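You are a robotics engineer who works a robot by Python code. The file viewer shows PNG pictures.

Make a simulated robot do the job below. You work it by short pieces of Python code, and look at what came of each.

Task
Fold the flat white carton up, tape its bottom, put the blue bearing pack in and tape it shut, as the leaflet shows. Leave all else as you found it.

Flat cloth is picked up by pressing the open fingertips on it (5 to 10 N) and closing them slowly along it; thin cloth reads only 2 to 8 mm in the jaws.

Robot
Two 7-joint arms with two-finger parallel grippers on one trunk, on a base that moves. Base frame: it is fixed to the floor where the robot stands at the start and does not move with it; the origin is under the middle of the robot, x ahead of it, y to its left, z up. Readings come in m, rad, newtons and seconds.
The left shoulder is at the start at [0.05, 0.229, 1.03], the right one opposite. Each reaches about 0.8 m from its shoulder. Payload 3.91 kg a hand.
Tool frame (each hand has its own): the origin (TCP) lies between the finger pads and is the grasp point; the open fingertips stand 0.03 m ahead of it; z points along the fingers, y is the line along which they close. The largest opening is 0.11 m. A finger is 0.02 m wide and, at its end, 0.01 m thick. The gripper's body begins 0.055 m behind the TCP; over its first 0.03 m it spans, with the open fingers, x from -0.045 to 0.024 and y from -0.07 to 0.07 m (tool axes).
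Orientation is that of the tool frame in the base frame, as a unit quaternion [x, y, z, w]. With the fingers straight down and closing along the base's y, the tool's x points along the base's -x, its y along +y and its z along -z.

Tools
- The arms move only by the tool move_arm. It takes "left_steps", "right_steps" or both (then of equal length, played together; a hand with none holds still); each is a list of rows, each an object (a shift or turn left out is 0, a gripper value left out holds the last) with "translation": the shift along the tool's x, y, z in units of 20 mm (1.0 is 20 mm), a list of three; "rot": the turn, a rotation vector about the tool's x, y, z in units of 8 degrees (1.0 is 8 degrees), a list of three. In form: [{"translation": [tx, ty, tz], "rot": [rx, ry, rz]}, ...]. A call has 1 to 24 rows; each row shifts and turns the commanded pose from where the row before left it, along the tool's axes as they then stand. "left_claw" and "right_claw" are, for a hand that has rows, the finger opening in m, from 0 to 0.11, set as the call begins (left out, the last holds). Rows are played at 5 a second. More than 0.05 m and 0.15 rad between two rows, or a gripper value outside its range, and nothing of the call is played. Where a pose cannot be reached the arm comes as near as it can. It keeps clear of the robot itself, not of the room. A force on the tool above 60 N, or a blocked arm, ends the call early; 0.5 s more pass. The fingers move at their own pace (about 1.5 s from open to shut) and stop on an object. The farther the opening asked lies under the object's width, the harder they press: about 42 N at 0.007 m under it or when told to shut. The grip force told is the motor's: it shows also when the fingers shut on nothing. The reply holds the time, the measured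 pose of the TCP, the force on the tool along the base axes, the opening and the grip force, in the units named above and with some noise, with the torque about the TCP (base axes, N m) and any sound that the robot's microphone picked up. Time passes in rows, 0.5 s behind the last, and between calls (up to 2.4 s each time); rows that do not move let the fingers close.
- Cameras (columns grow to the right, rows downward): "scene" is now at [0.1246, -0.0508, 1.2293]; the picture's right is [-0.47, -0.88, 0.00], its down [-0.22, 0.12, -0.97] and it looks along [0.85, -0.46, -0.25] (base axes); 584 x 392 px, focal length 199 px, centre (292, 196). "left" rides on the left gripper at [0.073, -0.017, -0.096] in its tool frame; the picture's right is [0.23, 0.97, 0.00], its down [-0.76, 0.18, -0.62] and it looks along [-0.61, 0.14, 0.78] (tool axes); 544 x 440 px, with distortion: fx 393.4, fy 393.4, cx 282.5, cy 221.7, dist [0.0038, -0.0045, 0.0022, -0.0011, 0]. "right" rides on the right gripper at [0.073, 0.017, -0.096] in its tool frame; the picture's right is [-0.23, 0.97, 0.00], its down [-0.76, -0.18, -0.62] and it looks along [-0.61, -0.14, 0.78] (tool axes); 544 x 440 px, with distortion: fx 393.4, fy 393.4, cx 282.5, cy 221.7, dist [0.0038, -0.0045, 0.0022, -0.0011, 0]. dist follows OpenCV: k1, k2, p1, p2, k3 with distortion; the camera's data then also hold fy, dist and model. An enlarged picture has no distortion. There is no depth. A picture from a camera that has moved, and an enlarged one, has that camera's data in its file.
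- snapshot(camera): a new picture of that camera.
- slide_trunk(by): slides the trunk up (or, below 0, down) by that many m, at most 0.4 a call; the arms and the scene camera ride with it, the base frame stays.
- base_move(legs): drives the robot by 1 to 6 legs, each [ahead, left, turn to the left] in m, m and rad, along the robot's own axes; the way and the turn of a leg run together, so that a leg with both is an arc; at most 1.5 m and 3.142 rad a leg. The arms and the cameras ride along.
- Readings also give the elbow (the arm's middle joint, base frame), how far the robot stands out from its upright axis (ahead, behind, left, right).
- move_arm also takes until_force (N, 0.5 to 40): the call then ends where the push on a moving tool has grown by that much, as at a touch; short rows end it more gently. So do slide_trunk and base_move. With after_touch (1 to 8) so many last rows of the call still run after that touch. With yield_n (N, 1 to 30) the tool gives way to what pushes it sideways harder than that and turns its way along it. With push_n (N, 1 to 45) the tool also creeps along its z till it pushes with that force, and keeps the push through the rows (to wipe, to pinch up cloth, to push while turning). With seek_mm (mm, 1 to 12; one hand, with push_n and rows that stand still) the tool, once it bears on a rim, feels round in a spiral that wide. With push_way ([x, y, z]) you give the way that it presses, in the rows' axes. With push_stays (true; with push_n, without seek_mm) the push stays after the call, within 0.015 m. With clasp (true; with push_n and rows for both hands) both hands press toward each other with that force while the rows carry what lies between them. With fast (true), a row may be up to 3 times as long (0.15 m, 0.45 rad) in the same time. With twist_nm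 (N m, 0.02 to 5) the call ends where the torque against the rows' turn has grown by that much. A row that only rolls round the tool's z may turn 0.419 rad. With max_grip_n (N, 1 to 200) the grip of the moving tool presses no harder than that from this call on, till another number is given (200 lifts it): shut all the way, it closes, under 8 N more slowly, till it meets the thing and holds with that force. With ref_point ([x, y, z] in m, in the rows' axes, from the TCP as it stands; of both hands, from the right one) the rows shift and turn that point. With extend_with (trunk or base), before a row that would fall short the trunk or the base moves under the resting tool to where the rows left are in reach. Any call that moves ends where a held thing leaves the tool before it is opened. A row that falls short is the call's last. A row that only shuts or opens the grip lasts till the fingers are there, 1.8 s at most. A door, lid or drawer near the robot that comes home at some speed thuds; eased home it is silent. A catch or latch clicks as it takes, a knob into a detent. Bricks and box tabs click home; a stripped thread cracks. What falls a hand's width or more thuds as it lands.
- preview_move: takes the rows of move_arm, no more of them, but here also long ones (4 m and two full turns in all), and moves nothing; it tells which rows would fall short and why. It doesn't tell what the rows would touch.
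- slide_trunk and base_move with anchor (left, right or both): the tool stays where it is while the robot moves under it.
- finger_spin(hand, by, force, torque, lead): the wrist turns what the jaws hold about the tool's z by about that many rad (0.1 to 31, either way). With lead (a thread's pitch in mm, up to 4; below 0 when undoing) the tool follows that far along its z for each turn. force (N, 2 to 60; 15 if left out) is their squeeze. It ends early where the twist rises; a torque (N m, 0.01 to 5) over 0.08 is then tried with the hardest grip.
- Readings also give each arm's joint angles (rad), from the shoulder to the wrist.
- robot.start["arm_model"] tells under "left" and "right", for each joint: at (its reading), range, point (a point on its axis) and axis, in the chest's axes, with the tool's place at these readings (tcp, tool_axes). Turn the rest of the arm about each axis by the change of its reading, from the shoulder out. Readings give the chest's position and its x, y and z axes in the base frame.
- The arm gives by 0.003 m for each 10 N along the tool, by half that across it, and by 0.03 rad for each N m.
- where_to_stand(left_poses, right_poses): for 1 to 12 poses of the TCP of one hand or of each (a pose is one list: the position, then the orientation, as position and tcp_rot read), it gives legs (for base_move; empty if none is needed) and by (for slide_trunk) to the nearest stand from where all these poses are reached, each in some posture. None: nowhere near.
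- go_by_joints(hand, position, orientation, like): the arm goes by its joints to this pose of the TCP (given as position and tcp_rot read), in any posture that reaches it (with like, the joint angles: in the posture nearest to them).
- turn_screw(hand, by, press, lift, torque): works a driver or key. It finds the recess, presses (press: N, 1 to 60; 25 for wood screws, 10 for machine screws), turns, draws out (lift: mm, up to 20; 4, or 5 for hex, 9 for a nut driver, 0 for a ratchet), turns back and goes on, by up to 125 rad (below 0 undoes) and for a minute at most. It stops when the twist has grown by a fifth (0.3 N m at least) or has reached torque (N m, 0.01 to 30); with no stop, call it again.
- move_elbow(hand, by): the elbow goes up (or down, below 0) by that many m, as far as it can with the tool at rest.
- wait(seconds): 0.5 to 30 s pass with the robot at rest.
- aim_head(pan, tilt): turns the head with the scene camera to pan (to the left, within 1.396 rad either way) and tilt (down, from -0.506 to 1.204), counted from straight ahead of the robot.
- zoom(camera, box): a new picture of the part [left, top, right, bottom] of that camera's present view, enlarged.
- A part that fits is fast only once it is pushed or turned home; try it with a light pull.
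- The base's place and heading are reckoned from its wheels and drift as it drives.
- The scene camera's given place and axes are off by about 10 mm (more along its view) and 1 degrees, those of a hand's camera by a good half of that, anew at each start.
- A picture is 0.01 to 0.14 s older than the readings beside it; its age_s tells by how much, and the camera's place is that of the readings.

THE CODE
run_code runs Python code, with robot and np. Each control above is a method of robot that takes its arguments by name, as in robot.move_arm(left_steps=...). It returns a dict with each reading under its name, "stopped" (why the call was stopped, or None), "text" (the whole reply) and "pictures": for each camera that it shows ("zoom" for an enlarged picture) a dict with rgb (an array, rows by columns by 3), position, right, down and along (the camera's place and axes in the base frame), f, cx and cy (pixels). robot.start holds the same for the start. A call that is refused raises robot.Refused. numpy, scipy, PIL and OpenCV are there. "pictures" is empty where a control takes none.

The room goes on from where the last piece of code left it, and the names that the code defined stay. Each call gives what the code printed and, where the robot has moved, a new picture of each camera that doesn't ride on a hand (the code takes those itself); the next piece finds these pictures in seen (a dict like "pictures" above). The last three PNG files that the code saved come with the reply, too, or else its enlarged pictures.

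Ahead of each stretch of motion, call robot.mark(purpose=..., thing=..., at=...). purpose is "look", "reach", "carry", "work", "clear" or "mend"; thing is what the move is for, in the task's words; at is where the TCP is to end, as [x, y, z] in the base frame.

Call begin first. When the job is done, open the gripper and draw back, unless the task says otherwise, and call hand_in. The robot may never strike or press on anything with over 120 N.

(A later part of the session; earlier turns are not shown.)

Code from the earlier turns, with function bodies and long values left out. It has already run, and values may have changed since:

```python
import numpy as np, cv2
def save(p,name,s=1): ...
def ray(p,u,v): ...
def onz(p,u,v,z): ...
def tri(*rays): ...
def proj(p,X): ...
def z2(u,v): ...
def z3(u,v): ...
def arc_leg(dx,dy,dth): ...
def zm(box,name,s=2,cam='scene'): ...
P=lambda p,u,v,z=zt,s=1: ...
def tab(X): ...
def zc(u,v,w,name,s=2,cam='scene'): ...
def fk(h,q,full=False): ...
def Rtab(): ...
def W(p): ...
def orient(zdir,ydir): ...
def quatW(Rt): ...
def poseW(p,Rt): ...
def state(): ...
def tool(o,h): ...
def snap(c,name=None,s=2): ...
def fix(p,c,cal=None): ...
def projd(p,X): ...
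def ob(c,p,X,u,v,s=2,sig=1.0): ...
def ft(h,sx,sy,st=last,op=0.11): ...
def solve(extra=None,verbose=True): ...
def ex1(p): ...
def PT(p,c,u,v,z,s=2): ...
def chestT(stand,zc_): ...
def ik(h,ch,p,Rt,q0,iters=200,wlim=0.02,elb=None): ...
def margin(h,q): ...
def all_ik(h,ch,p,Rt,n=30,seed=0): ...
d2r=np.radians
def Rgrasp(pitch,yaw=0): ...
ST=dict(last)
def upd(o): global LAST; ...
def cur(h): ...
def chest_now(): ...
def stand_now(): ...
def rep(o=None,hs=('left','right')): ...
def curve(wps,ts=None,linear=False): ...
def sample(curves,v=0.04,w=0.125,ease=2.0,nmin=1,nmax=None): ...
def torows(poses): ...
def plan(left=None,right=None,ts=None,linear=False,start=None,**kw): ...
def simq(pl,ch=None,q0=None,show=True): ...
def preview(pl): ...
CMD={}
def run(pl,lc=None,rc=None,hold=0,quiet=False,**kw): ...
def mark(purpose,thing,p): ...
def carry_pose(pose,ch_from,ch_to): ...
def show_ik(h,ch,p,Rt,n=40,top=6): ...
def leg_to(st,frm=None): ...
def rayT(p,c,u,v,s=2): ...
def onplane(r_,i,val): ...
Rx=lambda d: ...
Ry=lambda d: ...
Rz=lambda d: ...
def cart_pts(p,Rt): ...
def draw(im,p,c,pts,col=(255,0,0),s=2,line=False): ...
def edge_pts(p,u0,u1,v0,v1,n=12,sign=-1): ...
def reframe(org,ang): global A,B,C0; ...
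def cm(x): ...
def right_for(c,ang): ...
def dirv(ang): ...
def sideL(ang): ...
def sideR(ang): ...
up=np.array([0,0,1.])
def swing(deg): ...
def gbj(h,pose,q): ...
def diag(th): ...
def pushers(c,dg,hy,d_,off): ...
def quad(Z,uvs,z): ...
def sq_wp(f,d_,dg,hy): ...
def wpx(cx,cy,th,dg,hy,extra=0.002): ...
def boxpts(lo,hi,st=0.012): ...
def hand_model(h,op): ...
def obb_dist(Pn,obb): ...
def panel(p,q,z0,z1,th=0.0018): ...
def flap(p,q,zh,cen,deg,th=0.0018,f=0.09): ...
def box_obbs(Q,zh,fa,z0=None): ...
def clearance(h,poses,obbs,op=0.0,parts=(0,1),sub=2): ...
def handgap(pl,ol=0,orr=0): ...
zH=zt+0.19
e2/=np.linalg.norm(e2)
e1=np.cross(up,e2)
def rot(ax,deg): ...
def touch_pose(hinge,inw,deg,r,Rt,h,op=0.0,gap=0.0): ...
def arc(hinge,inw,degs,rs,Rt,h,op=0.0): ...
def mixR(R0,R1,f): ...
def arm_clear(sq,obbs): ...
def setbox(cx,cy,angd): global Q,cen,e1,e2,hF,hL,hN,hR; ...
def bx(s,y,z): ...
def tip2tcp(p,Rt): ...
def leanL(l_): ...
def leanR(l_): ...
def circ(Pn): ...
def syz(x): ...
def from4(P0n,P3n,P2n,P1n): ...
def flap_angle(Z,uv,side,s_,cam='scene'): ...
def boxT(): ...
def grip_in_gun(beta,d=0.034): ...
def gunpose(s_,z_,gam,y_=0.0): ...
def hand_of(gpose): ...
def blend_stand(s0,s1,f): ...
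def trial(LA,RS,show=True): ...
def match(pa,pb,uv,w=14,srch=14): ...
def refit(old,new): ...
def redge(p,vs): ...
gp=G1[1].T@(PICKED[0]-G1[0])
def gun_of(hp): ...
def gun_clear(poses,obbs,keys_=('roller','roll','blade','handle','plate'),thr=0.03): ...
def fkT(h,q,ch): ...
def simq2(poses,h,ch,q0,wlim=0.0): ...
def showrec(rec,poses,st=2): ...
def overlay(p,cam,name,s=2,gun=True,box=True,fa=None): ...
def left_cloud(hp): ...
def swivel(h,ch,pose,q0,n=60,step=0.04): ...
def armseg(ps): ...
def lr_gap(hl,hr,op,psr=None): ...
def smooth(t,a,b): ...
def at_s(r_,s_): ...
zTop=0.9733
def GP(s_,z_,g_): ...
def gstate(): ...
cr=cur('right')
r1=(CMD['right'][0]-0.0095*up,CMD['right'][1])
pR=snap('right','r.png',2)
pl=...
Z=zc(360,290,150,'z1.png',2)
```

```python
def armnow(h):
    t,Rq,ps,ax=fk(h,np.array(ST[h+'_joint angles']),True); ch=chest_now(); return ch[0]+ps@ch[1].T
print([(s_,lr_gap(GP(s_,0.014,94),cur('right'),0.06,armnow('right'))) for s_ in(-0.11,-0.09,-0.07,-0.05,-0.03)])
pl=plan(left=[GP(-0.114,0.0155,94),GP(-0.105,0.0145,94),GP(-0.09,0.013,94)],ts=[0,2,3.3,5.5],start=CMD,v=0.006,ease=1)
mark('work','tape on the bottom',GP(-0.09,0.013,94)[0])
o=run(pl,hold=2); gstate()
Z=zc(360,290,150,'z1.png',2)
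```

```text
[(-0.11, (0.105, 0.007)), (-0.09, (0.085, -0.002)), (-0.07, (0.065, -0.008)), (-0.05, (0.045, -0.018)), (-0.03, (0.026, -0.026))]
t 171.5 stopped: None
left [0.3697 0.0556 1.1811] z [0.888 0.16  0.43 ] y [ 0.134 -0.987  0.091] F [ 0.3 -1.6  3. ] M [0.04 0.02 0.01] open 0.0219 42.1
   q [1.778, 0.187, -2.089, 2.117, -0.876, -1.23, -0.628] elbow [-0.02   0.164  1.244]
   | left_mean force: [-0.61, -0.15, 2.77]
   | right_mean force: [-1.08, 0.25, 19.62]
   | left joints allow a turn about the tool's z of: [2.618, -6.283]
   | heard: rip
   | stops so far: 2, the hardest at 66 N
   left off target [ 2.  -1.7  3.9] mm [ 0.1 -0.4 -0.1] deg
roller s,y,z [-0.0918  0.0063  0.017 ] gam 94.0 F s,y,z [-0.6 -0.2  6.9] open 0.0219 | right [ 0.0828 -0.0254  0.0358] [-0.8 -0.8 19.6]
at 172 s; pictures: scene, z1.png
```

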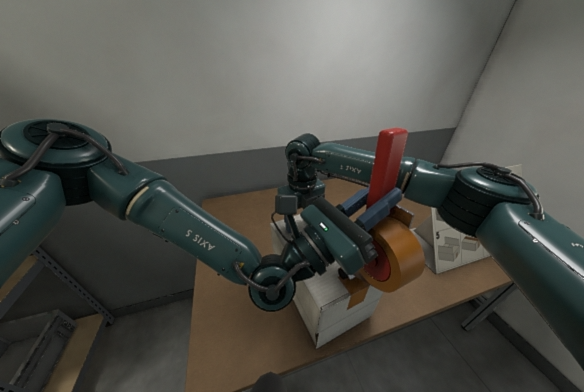

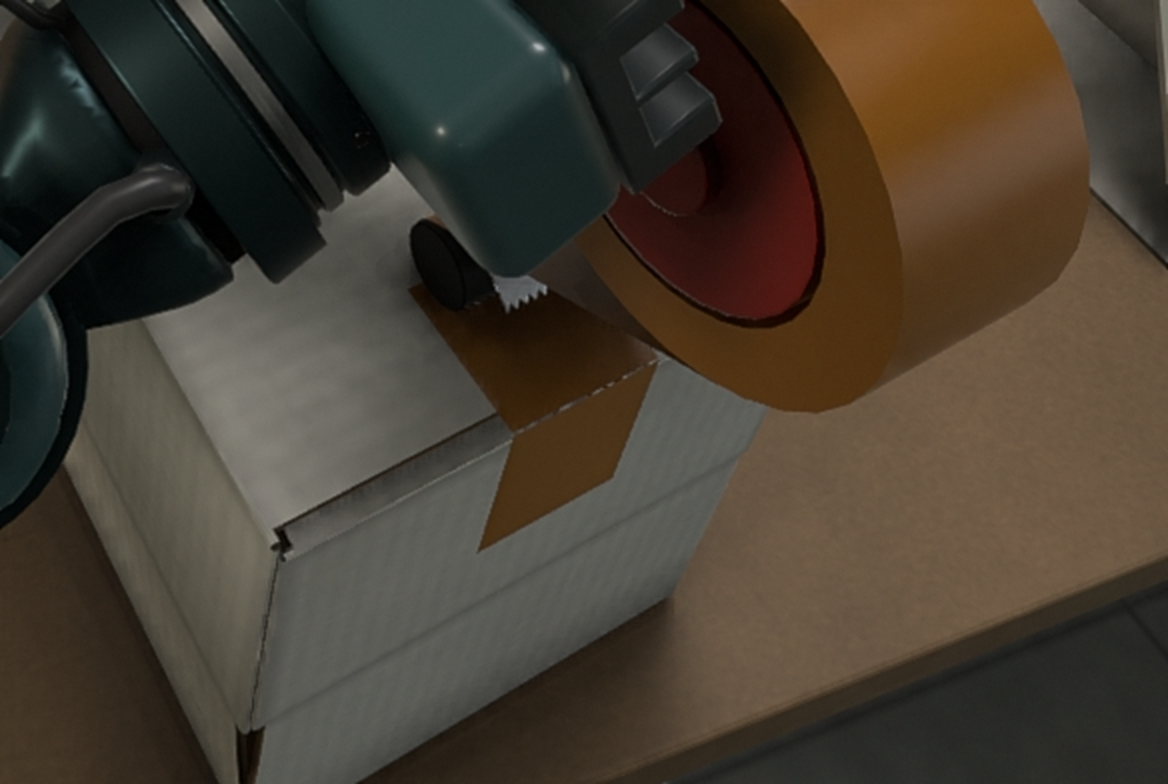

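```python
Z=zc(385,165,120,'z1.png',2)
RH2=rot(e1,16)@orient(-up,-e1); print(RH2.round(3))
def tips_low(pose,op): return min((pose[0]+pose[1]@[x,y,0.03])[2] for x in(-.01,.01) for y in(-op/2-.005,op/2+.005))
h2=tip2tcp(bx(0.035,0.064,zTop-zH+0.002),RH2); print(tips_low(h2,0.1)-zTop)
c0=CMD['right']; cr=cur('right')
wr=[(cr[0]+0.006*up,c0[1]),(cr[0]+0.022*up+0.03*e2-0.008*e1,mixR(c0[1],RH2,0.2)),(h2[0]+0.02*up+0.004*e2,mixR(c0[1],RH2,0.9)),(h2[0]+0.003*up,RH2)]
pl=plan(right=wr,left=[GP(-0.09,0.0108,94)]*4,start=CMD,ts=[0,2,5,13,15.5],v=0.02,w=0.14,ease=1.5)
rec=simq2(pl['right'],'right',chest_now(),ST['right_joint angles'],0.002)
print(len(rec),rec[-1][0].round(2),rec[-1][2][3],[lr_gap(cur('left'),b,0.1,r_[2]) for b,r_ in zip(pl['right'],rec)])
print([round(tips_low(b,0.1)-zTop,3) for b in pl['right']])
KT=[(-0.05,0.013,88),(0.0,0.013,76),(0.06,0.013,60),(0.125,0.012,44),(0.14,0.0,42),(0.14,-0.06,40),(0.15,-0.065,72)]
print([lr_gap(GP(*k),h2,0.1,rec[-1][2]) for k in [(-0.07,0.013,92),(-0.03,0.013,83),(0.03,0.013,68),(0.09,0.013,52)]+KT])
```

```text
[[ 0.952  0.137 -0.273]
 [ 0.131 -0.991 -0.038]
 [-0.276 -0.    -0.961]]
-0.0007563735581700426
16 [ 1.58  0.58 -1.6   1.34 -1.29  1.47  1.87] [ 0.5904 -0.0638  1.1952] [(0.089, -0.001), (0.089, -0.001), (0.09, 0.003), (0.093, 0.011), (0.094, 0.022), (0.096, 0.03), (0.091, 0.038), (0.083, 0.047), (0.076, 0.055), (0.07, 0.063), (0.065, 0.071), (0.061, 0.079), (0.058, 0.084), (0.056, 0.087), (0.055, 0.086), (0.056, 0.085)]
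[np.float64(-0.011), np.float64(-0.005), np.float64(0.01), np.float64(0.017), np.float64(0.021), np.float64(0.02), np.float64(0.02), np.float64(0.019), np.float64(0.019), np.float64(0.018), np.float64(0.018), np.float64(0.018), np.float64(0.018), np.float64(0.018), np.float64(0.008), np.float64(0.002)]
[(0.032, 0.081), (0.012, 0.06), (0.013, 0.058), (0.013, 0.08), (0.013, 0.075), (0.012, 0.055), (0.013, 0.063), (0.03, 0.111), (0.041, 0.13), (0.058, 0.167), (0.015, 0.13)]
at 172 s; pictures: z1.png
```

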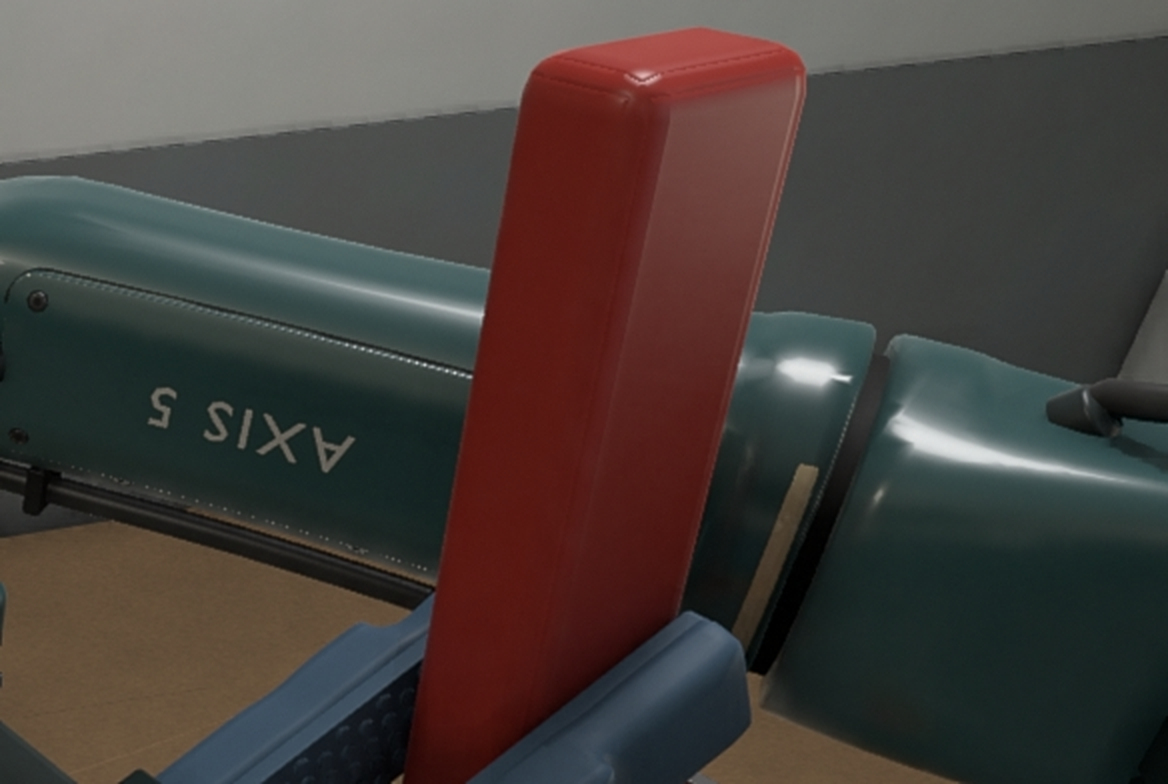

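```python
RH2=rot(e1,18)@orient(-up,-e1)
h2=tip2tcp(bx(0.03,0.066,zTop-zH+0.002),RH2); h2=(h2[0]-(tips_low(h2,0.06)-zTop)*up,RH2)
YO=0.001
wr=[(cr[0]+0.006*up,c0[1]),(cr[0]+0.022*up+0.03*e2-0.008*e1,mixR(c0[1],RH2,0.2)),(h2[0]+0.02*up+0.003*e2,mixR(c0[1],RH2,0.92)),(h2[0]+0.004*up,RH2),(h2[0]-0.008*up,RH2)]
pl=plan(right=wr,left=[GP(-0.09,0.0108,94)]*5,start=CMD,ts=[0,2,5,13,15,17],v=0.014,w=0.14,ease=2)
print(len(pl['left']),[lr_gap(GP(*k),h2,0.06)[0] for k in KT])
mark('work','carton',h2[0])
o=run(pl,hold=2); gstate()
Z=zc(340,260,170,'z1.png',2); pR=snap('right','r.png',2)
```

```text
18 [0.021, 0.02, 0.02, 0.045, 0.06, 0.074, 0.028]
t 175.5 stopped: None
left [0.3684 0.0582 1.1795] z [0.888 0.154 0.433] y [ 0.13  -0.988  0.084] F [0.  0.5 6.1] M [ 0.21 -0.02 -0.04] open 0.0219 41.8
   q [1.777, 0.192, -2.093, 2.121, -0.887, -1.234, -0.632] elbow [-0.022  0.164  1.246]
right [0.4274 0.2019 1.0053] z [-0.308 -0.042 -0.951] y [ 0.134 -0.991  0.   ] F [ 1.3 -3.4 14.8] M [-0.1  -0.05  0.02] open 0.06 0.0
   q [1.466, 0.6, -1.426, 1.349, -1.372, 1.539, 1.876] elbow [ 0.594 -0.067  1.166]
   | left_mean force: [-0.22, -0.24, 6.73]
   | right_mean force: [-2.78, -1.42, 14.33]
   | left joints allow a turn about the tool's z of: [2.618, -6.283]
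   | right joints allow a turn about the tool's z of: [1.047, -4.887]
   | stops so far: 2, the hardest at 66 N
   left off target [2.7 1.2 4.5] mm [ 0.5 -0.6 -0.3] deg
   right off target [-0.8 -0.7  8.4] mm [-0.   0.1 -0.2] deg
roller s,y,z [-0.0876  0.006   0.0156] gam 94.5 F s,y,z [-0.3  0.1 10.9] open 0.0219 | right [0.0294 0.0744 0.0363] [-3.1 -0.2 14.3]
at 176 s; pictures: scene, z1.png, r.png
```

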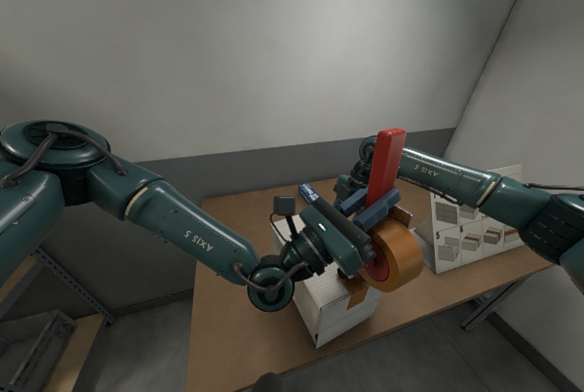

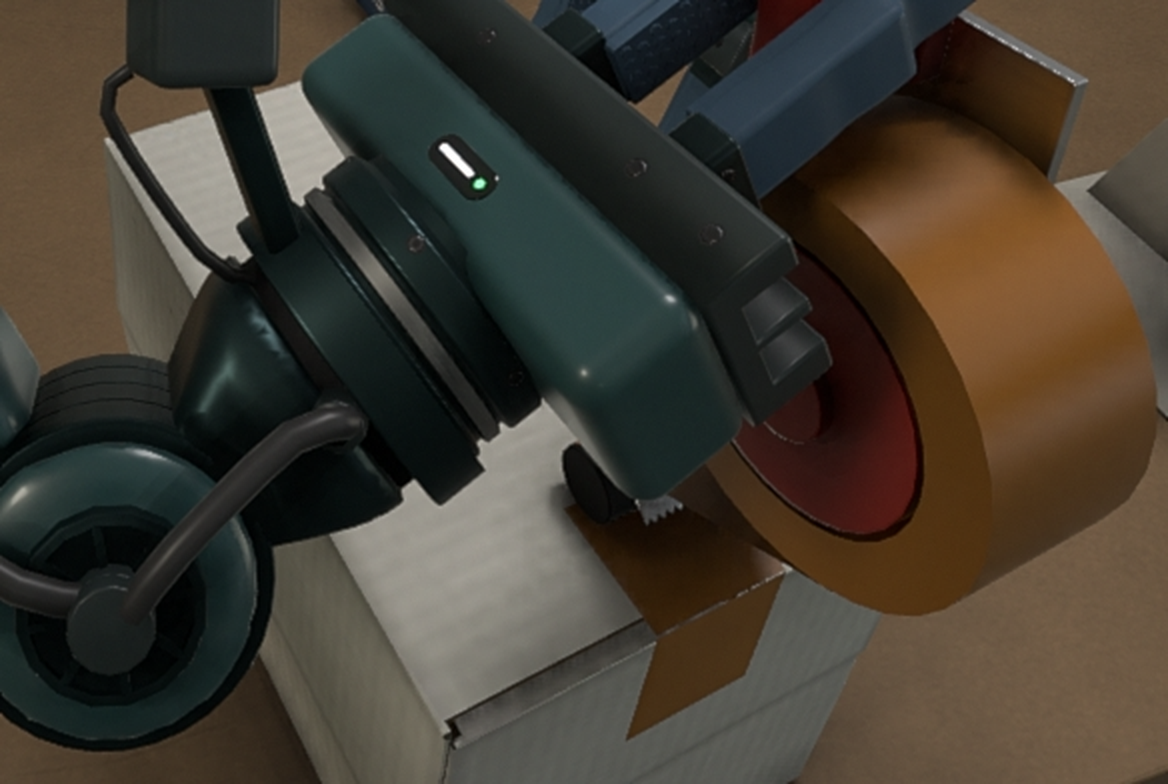

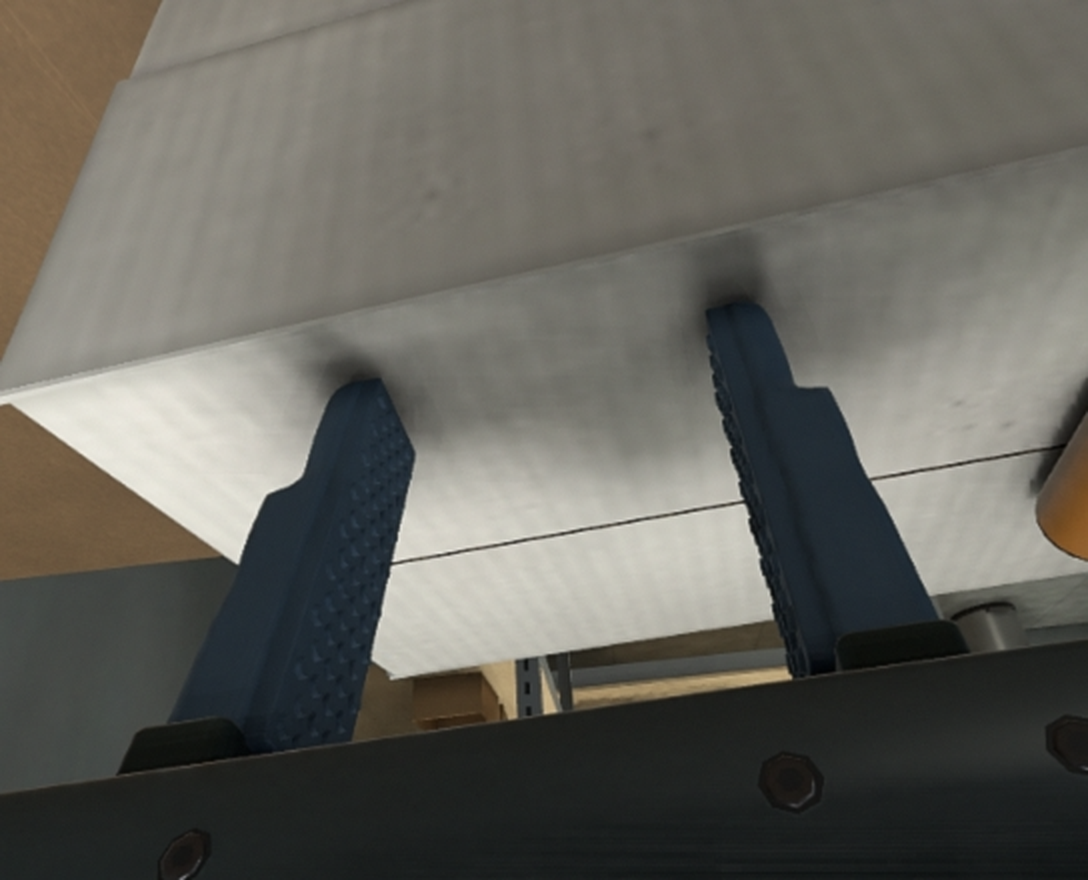

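```python
cl=CMD['left']; gp=gp+np.array([0,0.0045,0])
def Cmat(g_):
    a=np.array([np.cos(d2r(g_)),np.sin(d2r(g_))]); n=np.array([-a[1],a[0]]); return 0.00045*np.outer(a,a)+0.0018*np.outer(n,n)
def GF(s_,z_,g_,F,th):
    """roller centre (s,z), contact normal th deg from up toward +s, force F"""
    n=np.array([np.sin(d2r(th)),np.cos(d2r(th))]); d=Cmat(g_)@n*F
    dg=np.degrees(0.03*0.196*F*(n@[-np.sin(d2r(g_)),np.cos(d2r(g_))]))
    return GP(s_-d[0],z_-d[1],g_+dg)
wl=[GF(-0.06,0.012,89,8,0),GF(-0.01,0.012,76,7.5,0),GF(0.05,0.012,60,6.5,0),GF(0.112,0.012,45,5.5,0)]
c0=CMD['right']; r1=(c0[0]-0.002*up,c0[1])
pl=plan(left=wl,right=[r1]*4,start=CMD,ts=[0,3,8,14,20.2],v=0.021,w=0.06,ease=2)
print(len(pl['left']),[np.round(syz(gun_of(x)[0])[[0,2]]+[0,zH-zTop],4).tolist() for x in pl['left'][::3]])
mark('work','tape on the bottom',wl[-1][0])
o=run(pl,hold=0); gstate()
Z=zc(340,250,170,'z1.png',2); pR=snap('right','r.png',2)
```

```text
21 [[-0.0897, 0.0063], [-0.0643, 0.0083], [-0.0307, 0.008], [0.0028, 0.0082], [0.0357, 0.0071], [0.0693, 0.0067], [0.1041, 0.006]]
t 179.9 stopped: None
left [0.3177 0.4073 1.1253] z [0.847 0.467 0.254] y [ 0.079 -0.583  0.808] F [-0.1  0.3  2.1] M [-0.54 -0.1   0.02] open 0.0219 42.6
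   q [1.614, 0.367, -2.073, 1.206, -1.314, -0.691, 0.965] elbow [-0.074  0.175  1.198]
right [0.4269 0.2019 1.0053] z [-0.309 -0.04  -0.95 ] y [ 0.133 -0.991 -0.002] F [ 0.6 -1.6 18.1] M [-0.19 -0.05  0.06] open 0.06 0.0
   q [1.463, 0.6, -1.428, 1.351, -1.374, 1.536, 1.876] elbow [ 0.596 -0.068  1.169]
   | left joints allow a turn about the tool's z of: [4.014, -1.92]
   | right joints allow a turn about the tool's z of: [1.047, -4.887]
   | heard: rip, rip, rip, rip
   | stops so far: 2, the hardest at 66 N
   left off target [ 0.5 -1.4  2.8] mm [-0.9 -0.4  0.2] deg
   right off target [-1.2 -0.7 10.4] mm [ 0.1  0.1 -0.2] deg
roller s,y,z [0.1118 0.0025 0.011 ] gam 45.3 F s,y,z [ 0.3 -0.1  6.2] open 0.0219 | right [0.0295 0.0739 0.0363] [-1.7  0.4 18.1]
at 180 s; pictures: scene, z1.png, r.png
```

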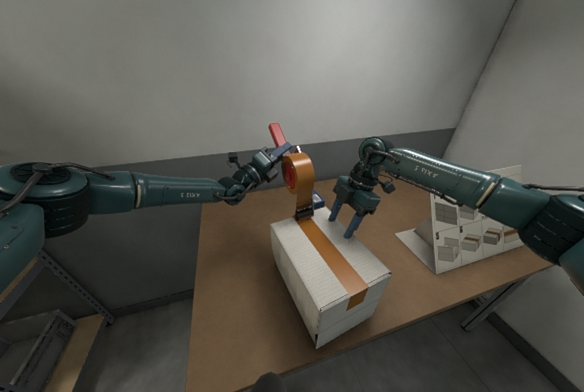

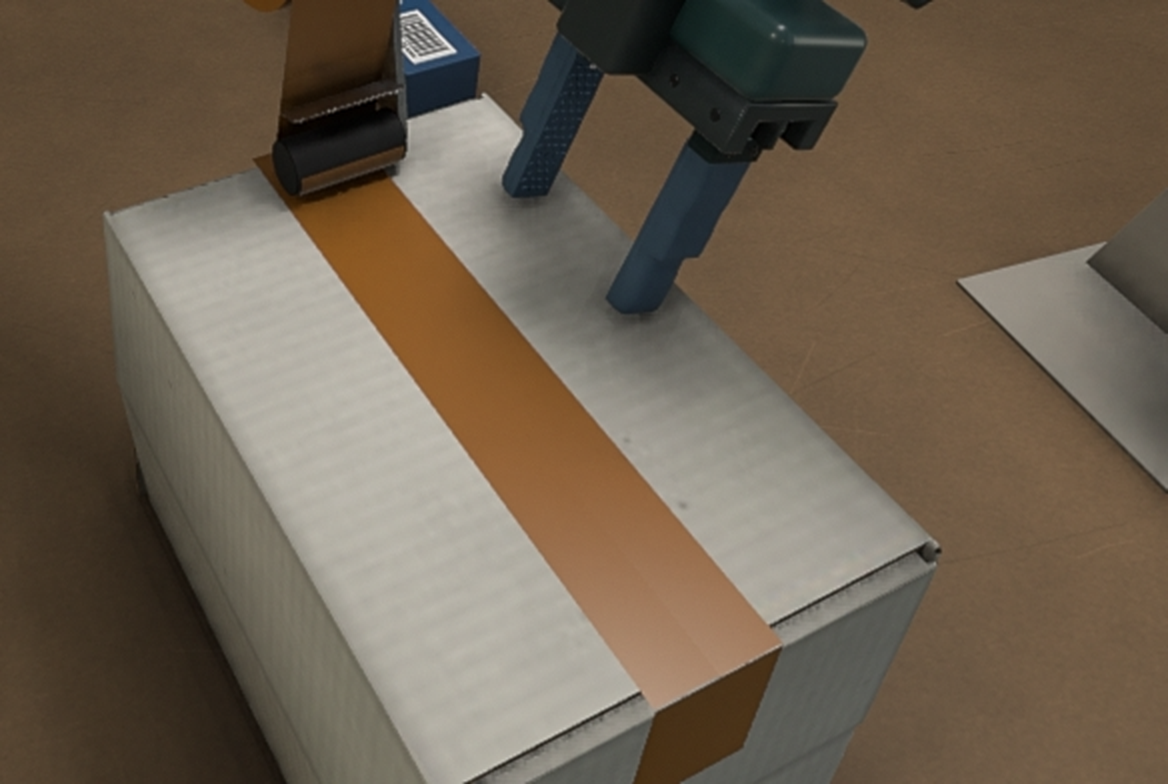

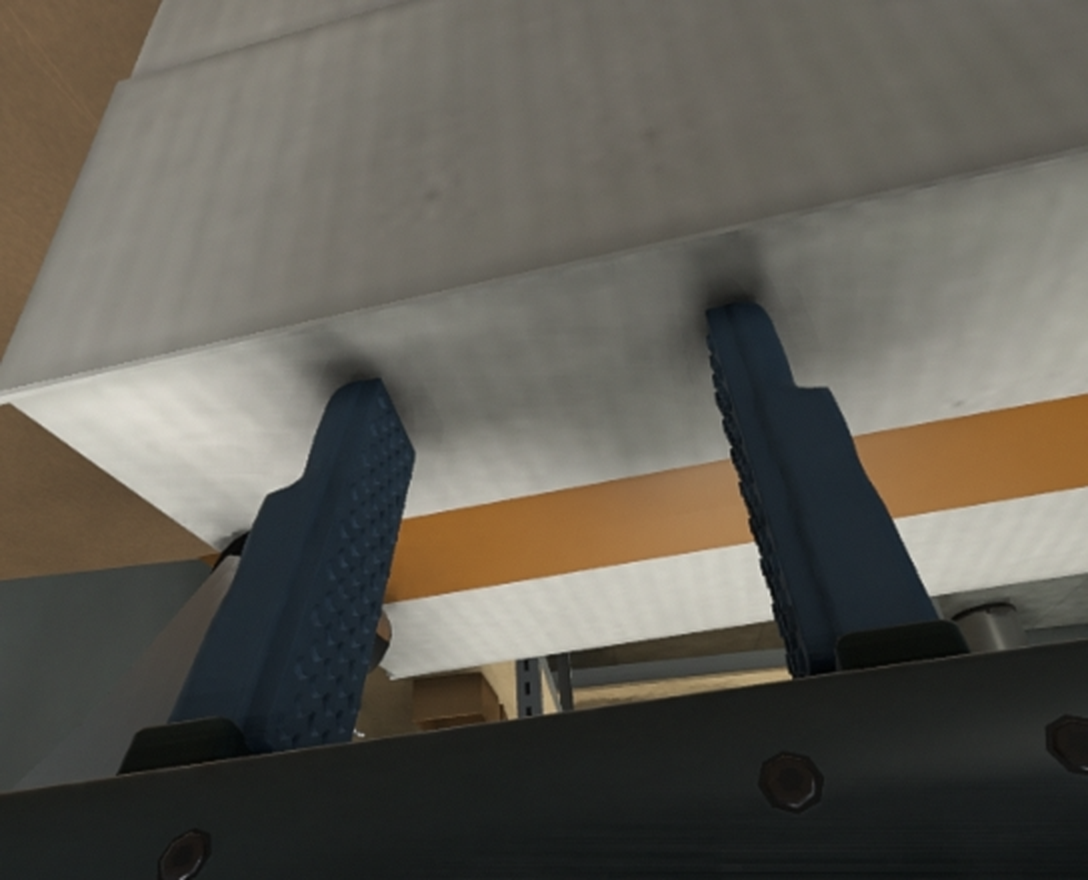

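```python
def edgepts(g0,g1,F=4.5,zc_=-0.005):
    out=[]
    for th in (25,50,75,90):
        out.append(GF(0.1275+0.0165*np.sin(d2r(th)),zc_+0.0165*np.cos(d2r(th)),g0+(g1-g0)*th/90,F+(1 if th<60 else 0),th))
    return out
wl=[GF(0.125,0.0115,43.5,5.5,0)]+edgepts(43,41)+[GF(0.144,-0.056,40,4.5,90)]
pl=plan(left=wl,start=CMD,ts=[0,1.6,2.8,4.0,5.2,6.2,11.5],v=0.009,w=0.06,ease=1.5)
print(len(pl['left']),[np.round(syz(gun_of(x)[0])[[0,2]]+[0,zH-zTop],4).tolist() for x in pl['left']])
r_=preview(pl)
mark('work','tape on the bottom',wl[-1][0])
o=run(pl,hold=2); gstate()
Z=zc(305,205,110,'z1.png',2); pR=snap('right','r.png',2)
```

```text
14 [[0.1157, 0.0058], [0.118, 0.0057], [0.1246, 0.0054], [0.1307, 0.0053], [0.1357, 0.0055], [0.1387, 0.0035], [0.1396, -0.0009], [0.1396, -0.0085], [0.1398, -0.0167], [0.1399, -0.025], [0.1398, -0.0333], [0.1397, -0.0418], [0.1395, -0.0502], [0.1395, -0.053]]
preview: every row is in reach
t 183.0 stopped: None
left [0.3054 0.4613 1.0614] z [0.835 0.507 0.212] y [ 0.046 -0.449  0.892] F [-6.9 21.6 18.5] M [-1.82 -0.05 -0.45] open 0.0267 42.3
   q [1.487, 0.234, -2.164, 0.822, -1.487, -0.733, 1.419] elbow [-0.037  0.17   1.154]
   | left_mean force: [16.4, 15.23, 18.71]
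   | right_mean force: [-7.86, -8.52, 18.97]
   | left joints allow a turn about the tool's z of: [4.363, -1.571]
   | stops so far: 2, the hardest at 66 N
   left off target [-6.2 12.1 15.8] mm [-2.7 -1.7  0.5] deg
roller s,y,z [ 0.1462  0.0009 -0.029 ] gam 36.1 F s,y,z [21.9 -4.4 22.9] open 0.0267 | right [0.0281 0.0754 0.0359] [-11.2   3.2  19. ]
at 183 s; pictures: scene, z1.png, r.png
```

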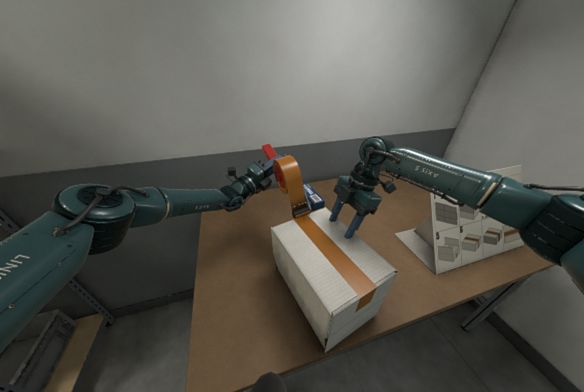

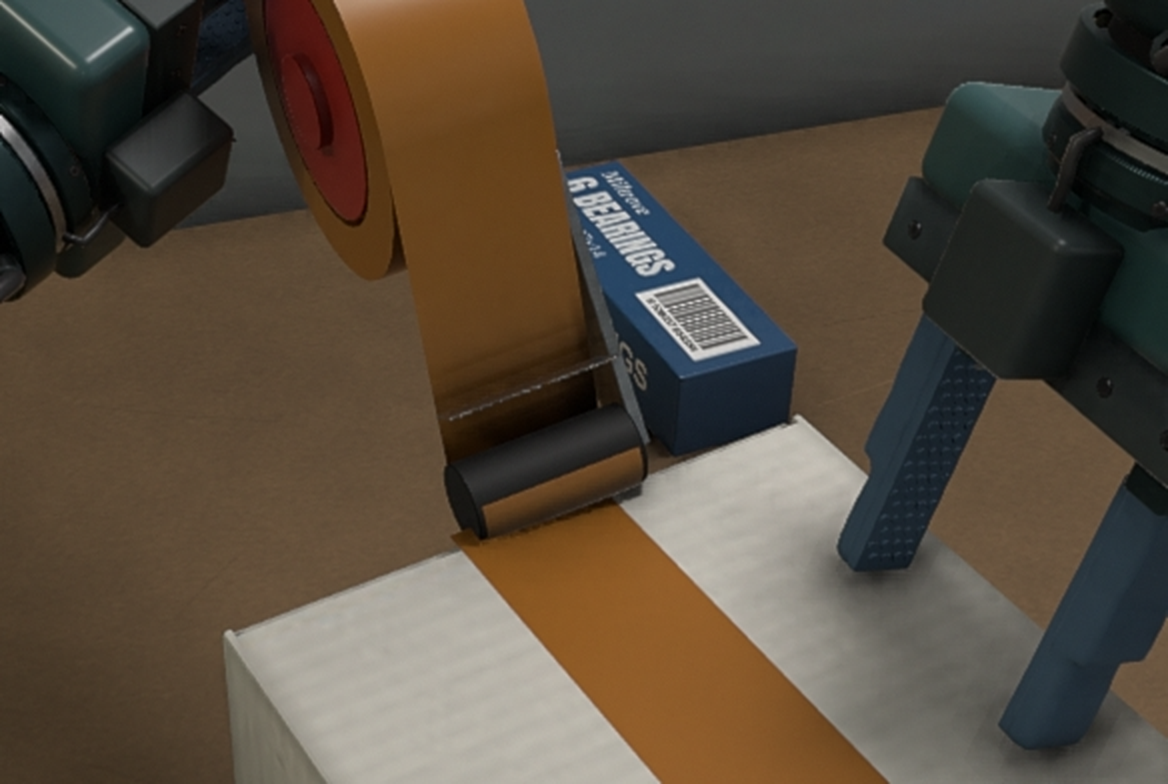

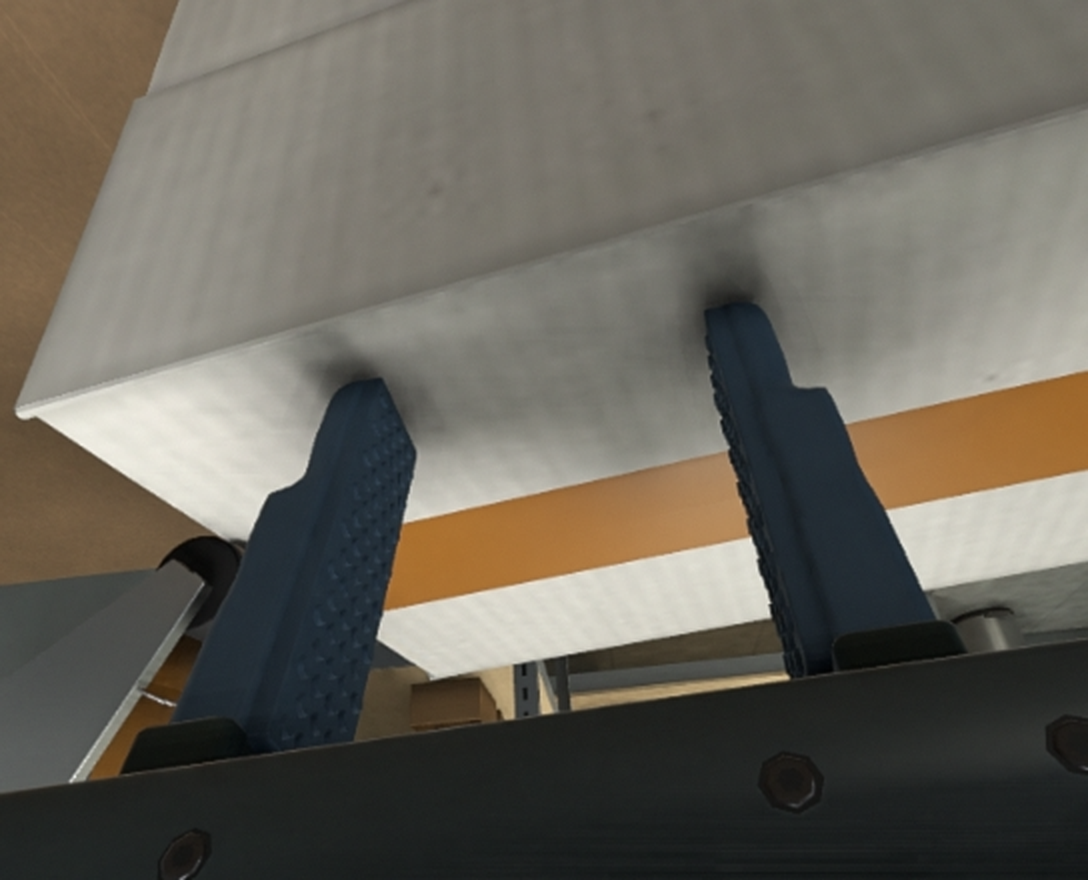

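```python
Zb=zc(335,280,200,'z1.png',2); overlay(Zb,'scene','z1.png',gun=False)
for nm,uv in (('FL',(228,634)),('FR',(800,419))): print(nm,syz(PT(Z,'scene',*uv,zTop)).round(4))
pLx=snap('left','l.png',2)
```

```text
FL [ 0.1123 -0.0983  0.0043]
FR [0.125  0.0848 0.0043]
at 183 s; pictures: z1.png, l.png
```

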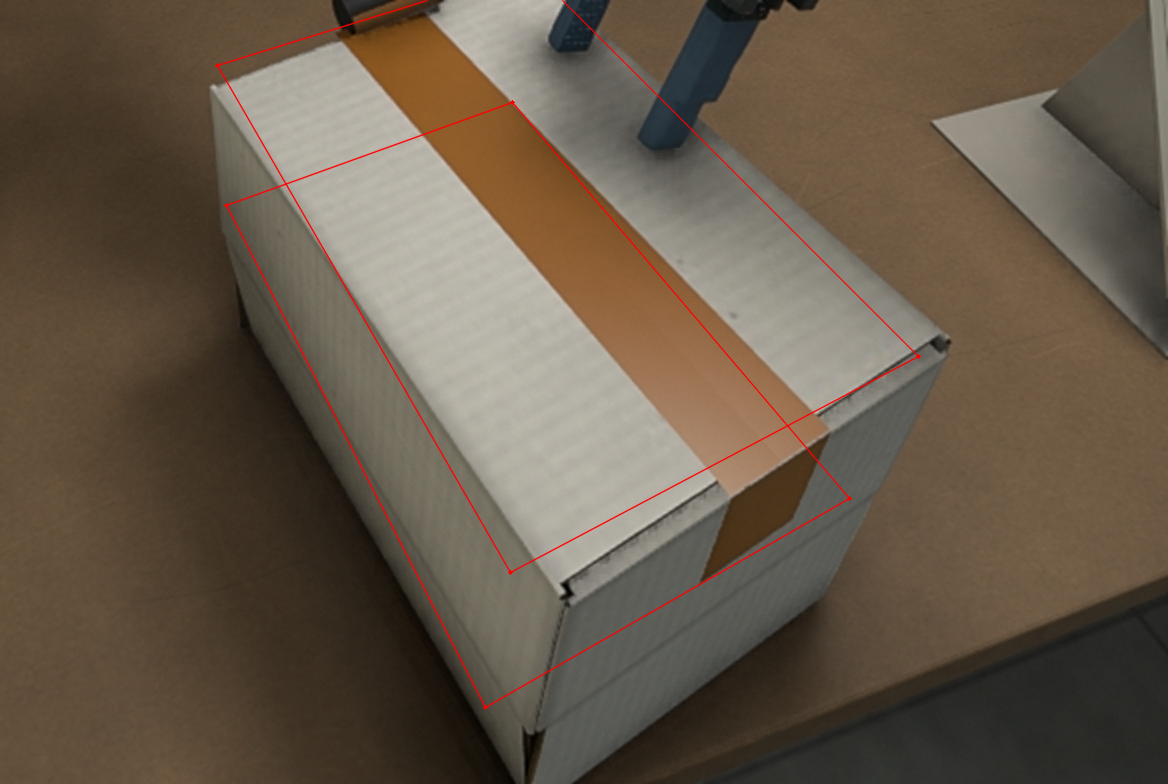

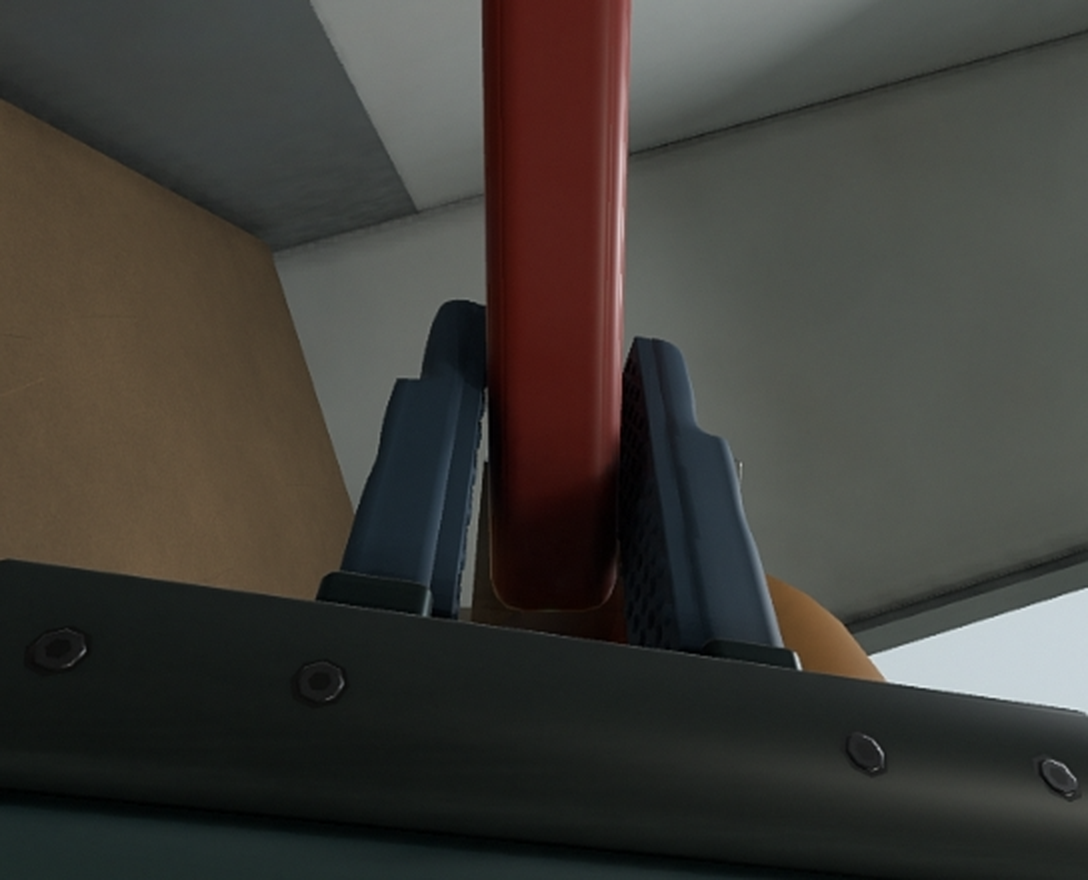

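```python
Xs=[PT(Z,'scene',228,634,zTop),PT(Zb,'scene',561,596,zTop-0.002),PT(Zb,'scene',948,345,zTop-0.002),PT(Z,'scene',800,419,zTop)]
print([syz(x).round(4) for x in Xs]); cN=np.mean(Xs,0); dd=(Xs[0]+Xs[3]-Xs[1]-Xs[2])/2; an=np.degrees(np.arctan2(dd[1],dd[0]))-90; print(cN,an,np.linalg.norm(dd))
setbox(cN[0],cN[1],an)
tgt=GF(0.1275+0.0165*np.sin(d2r(40)),-0.005+0.0165*np.cos(d2r(40)),42,3,40)
pl=plan(left=[tgt],start=CMD,v=0.014,w=0.05,ease=1.5)
mark('mend','tape gun',tgt[0])
o=run(pl,hold=2); gstate()
Z=zc(305,205,110,'z1.png',2); pLx=snap('left','l.png',2)
```

```text
[array([ 0.1123, -0.0983,  0.0043]), array([-0.1437, -0.0803,  0.0023]), array([-0.1323,  0.102 ,  0.0023]), array([0.125 , 0.0848, 0.0043])]
[0.3611 0.1533 0.9723] 11.777175778074223 0.2572580035941424
t 185.8 stopped: None
left [0.2985 0.426  1.1126] z [0.813 0.533 0.235] y [ 0.109 -0.536  0.837] F [-0.2  0.1 -4.2] M [0.28 0.11 0.01] open 0.0217 42.0
   q [1.59, 0.389, -2.072, 1.185, -1.269, -0.688, 0.96] elbow [-0.081  0.172  1.194]
   | left_mean force: [-0.01, -0.15, -4.02]
   | right_mean force: [-5.57, -4.66, 18.52]
   | left joints allow a turn about the tool's z of: [4.014, -2.094]
   | stops so far: 2, the hardest at 66 N
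   left off target [ 1.2 -1.4 -0.2] mm [ 0.3 -0.1  0. ] deg
roller s,y,z [0.1367 0.0024 0.0053] gam 42.4 F s,y,z [-0.1  0.1  0.1] open 0.0217 | right [0.0343 0.0749 0.035 ] [-7.2  0.6 18.5]
at 186 s; pictures: scene, z1.png, l.png
```

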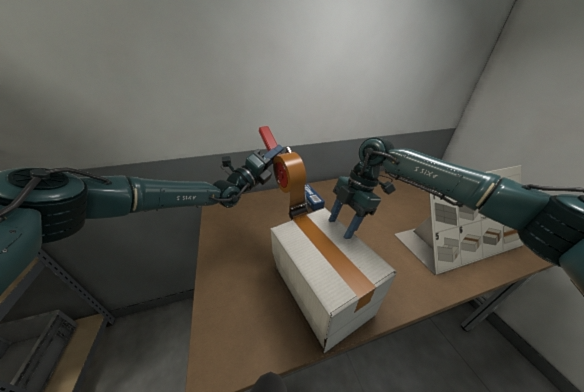

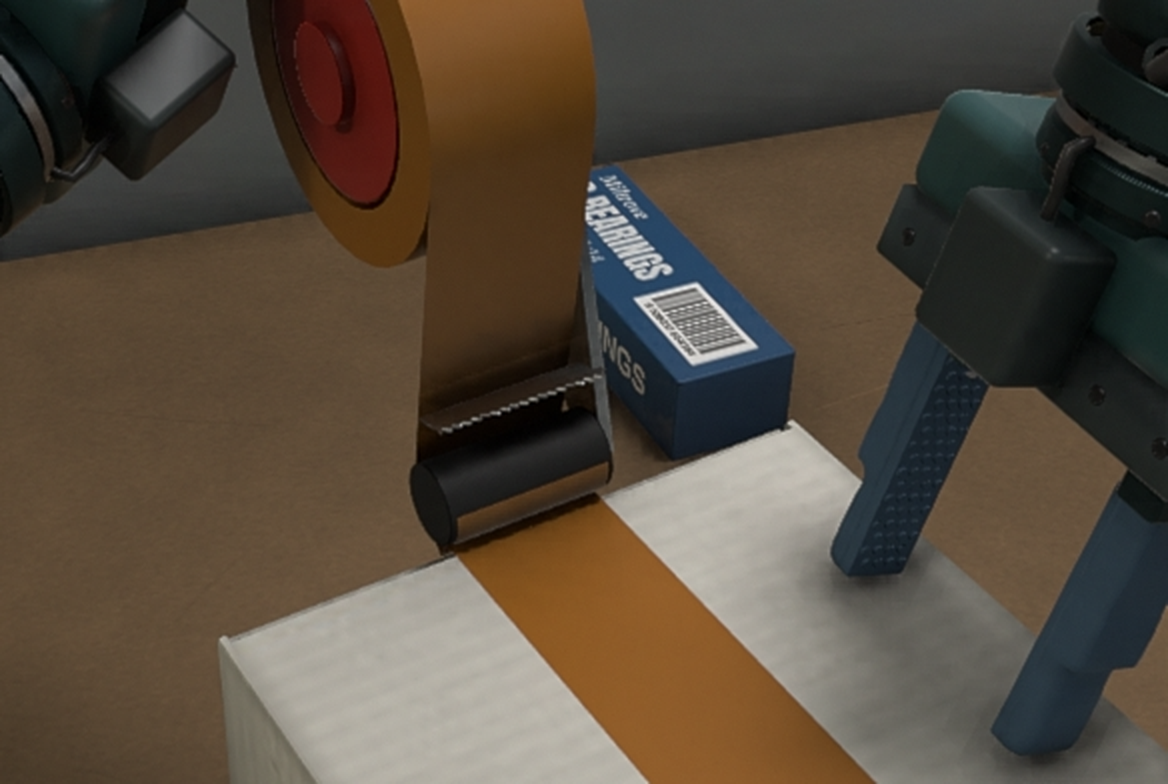

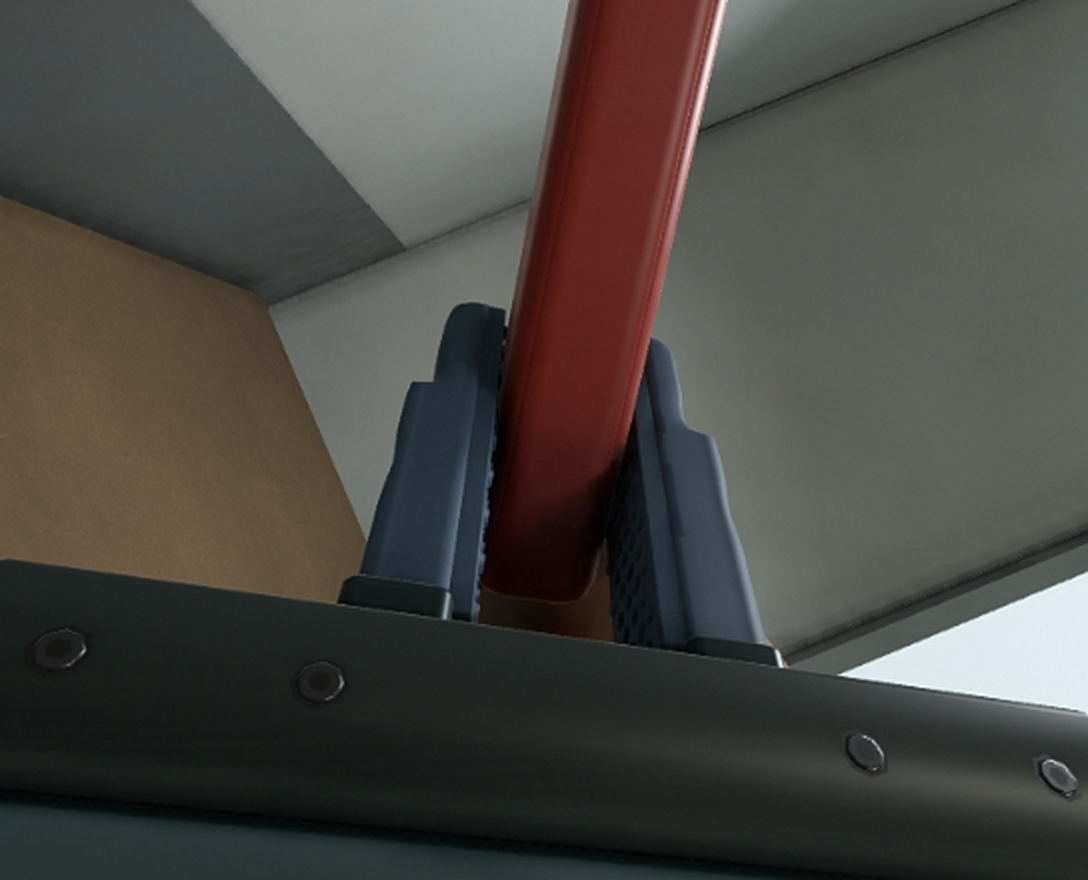

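```python
overlay(Z,'scene','z1.png')
g,Rg=gun_of(cur('left'))
def pix(p,X,s=2): return (projd(fix(p,'scene'),W(X))+0.5)*s-0.5
for nm,loc,uv in (('roller',(0,0,0.027),(433,504)),('hub',(0.042,0.114+0.0045,0.033),(318,75)),('bl1',(0.0236,0.0155,0.025),(437,432)),('bl2',(0.0236,0.0155,-0.025),(603,376))):
    print(nm,pix(Z,g+Rg@loc).round(0),uv)
for d_,nm in ((Rg[:,0],'x'),(Rg[:,1],'b'),(Rg[:,2],'z')): print(nm,(pix(Z,g+0.001*d_)-pix(Z,g)).round(2))
for nm,uv in (('FL',(226,639)),('FR',(791,423)),('tapeL',(457,556)),('tapeR',(602,497))): print(nm,syz(PT(Z,'scene',*uv,zTop)).round(4))
pR=snap('right','r.png',2); overlay(pR,'right','r.png')
```

```text
roller [436. 525.] (433, 504)
hub [305.  79.] (318, 75)
bl1 [451. 452.] (437, 432)
bl2 [611. 395.] (603, 376)
x [ 1.33 -0.67]
b [-1.33 -3.37]
z [-3.09  1.15]
FL [ 0.1295 -0.091   0.0043]
FR [0.1305 0.0913 0.0043]
tapeL [ 0.128  -0.0231  0.0043]
tapeR [0.1295 0.0246 0.0043]
at 186 s; pictures: z1.png, r.png
```

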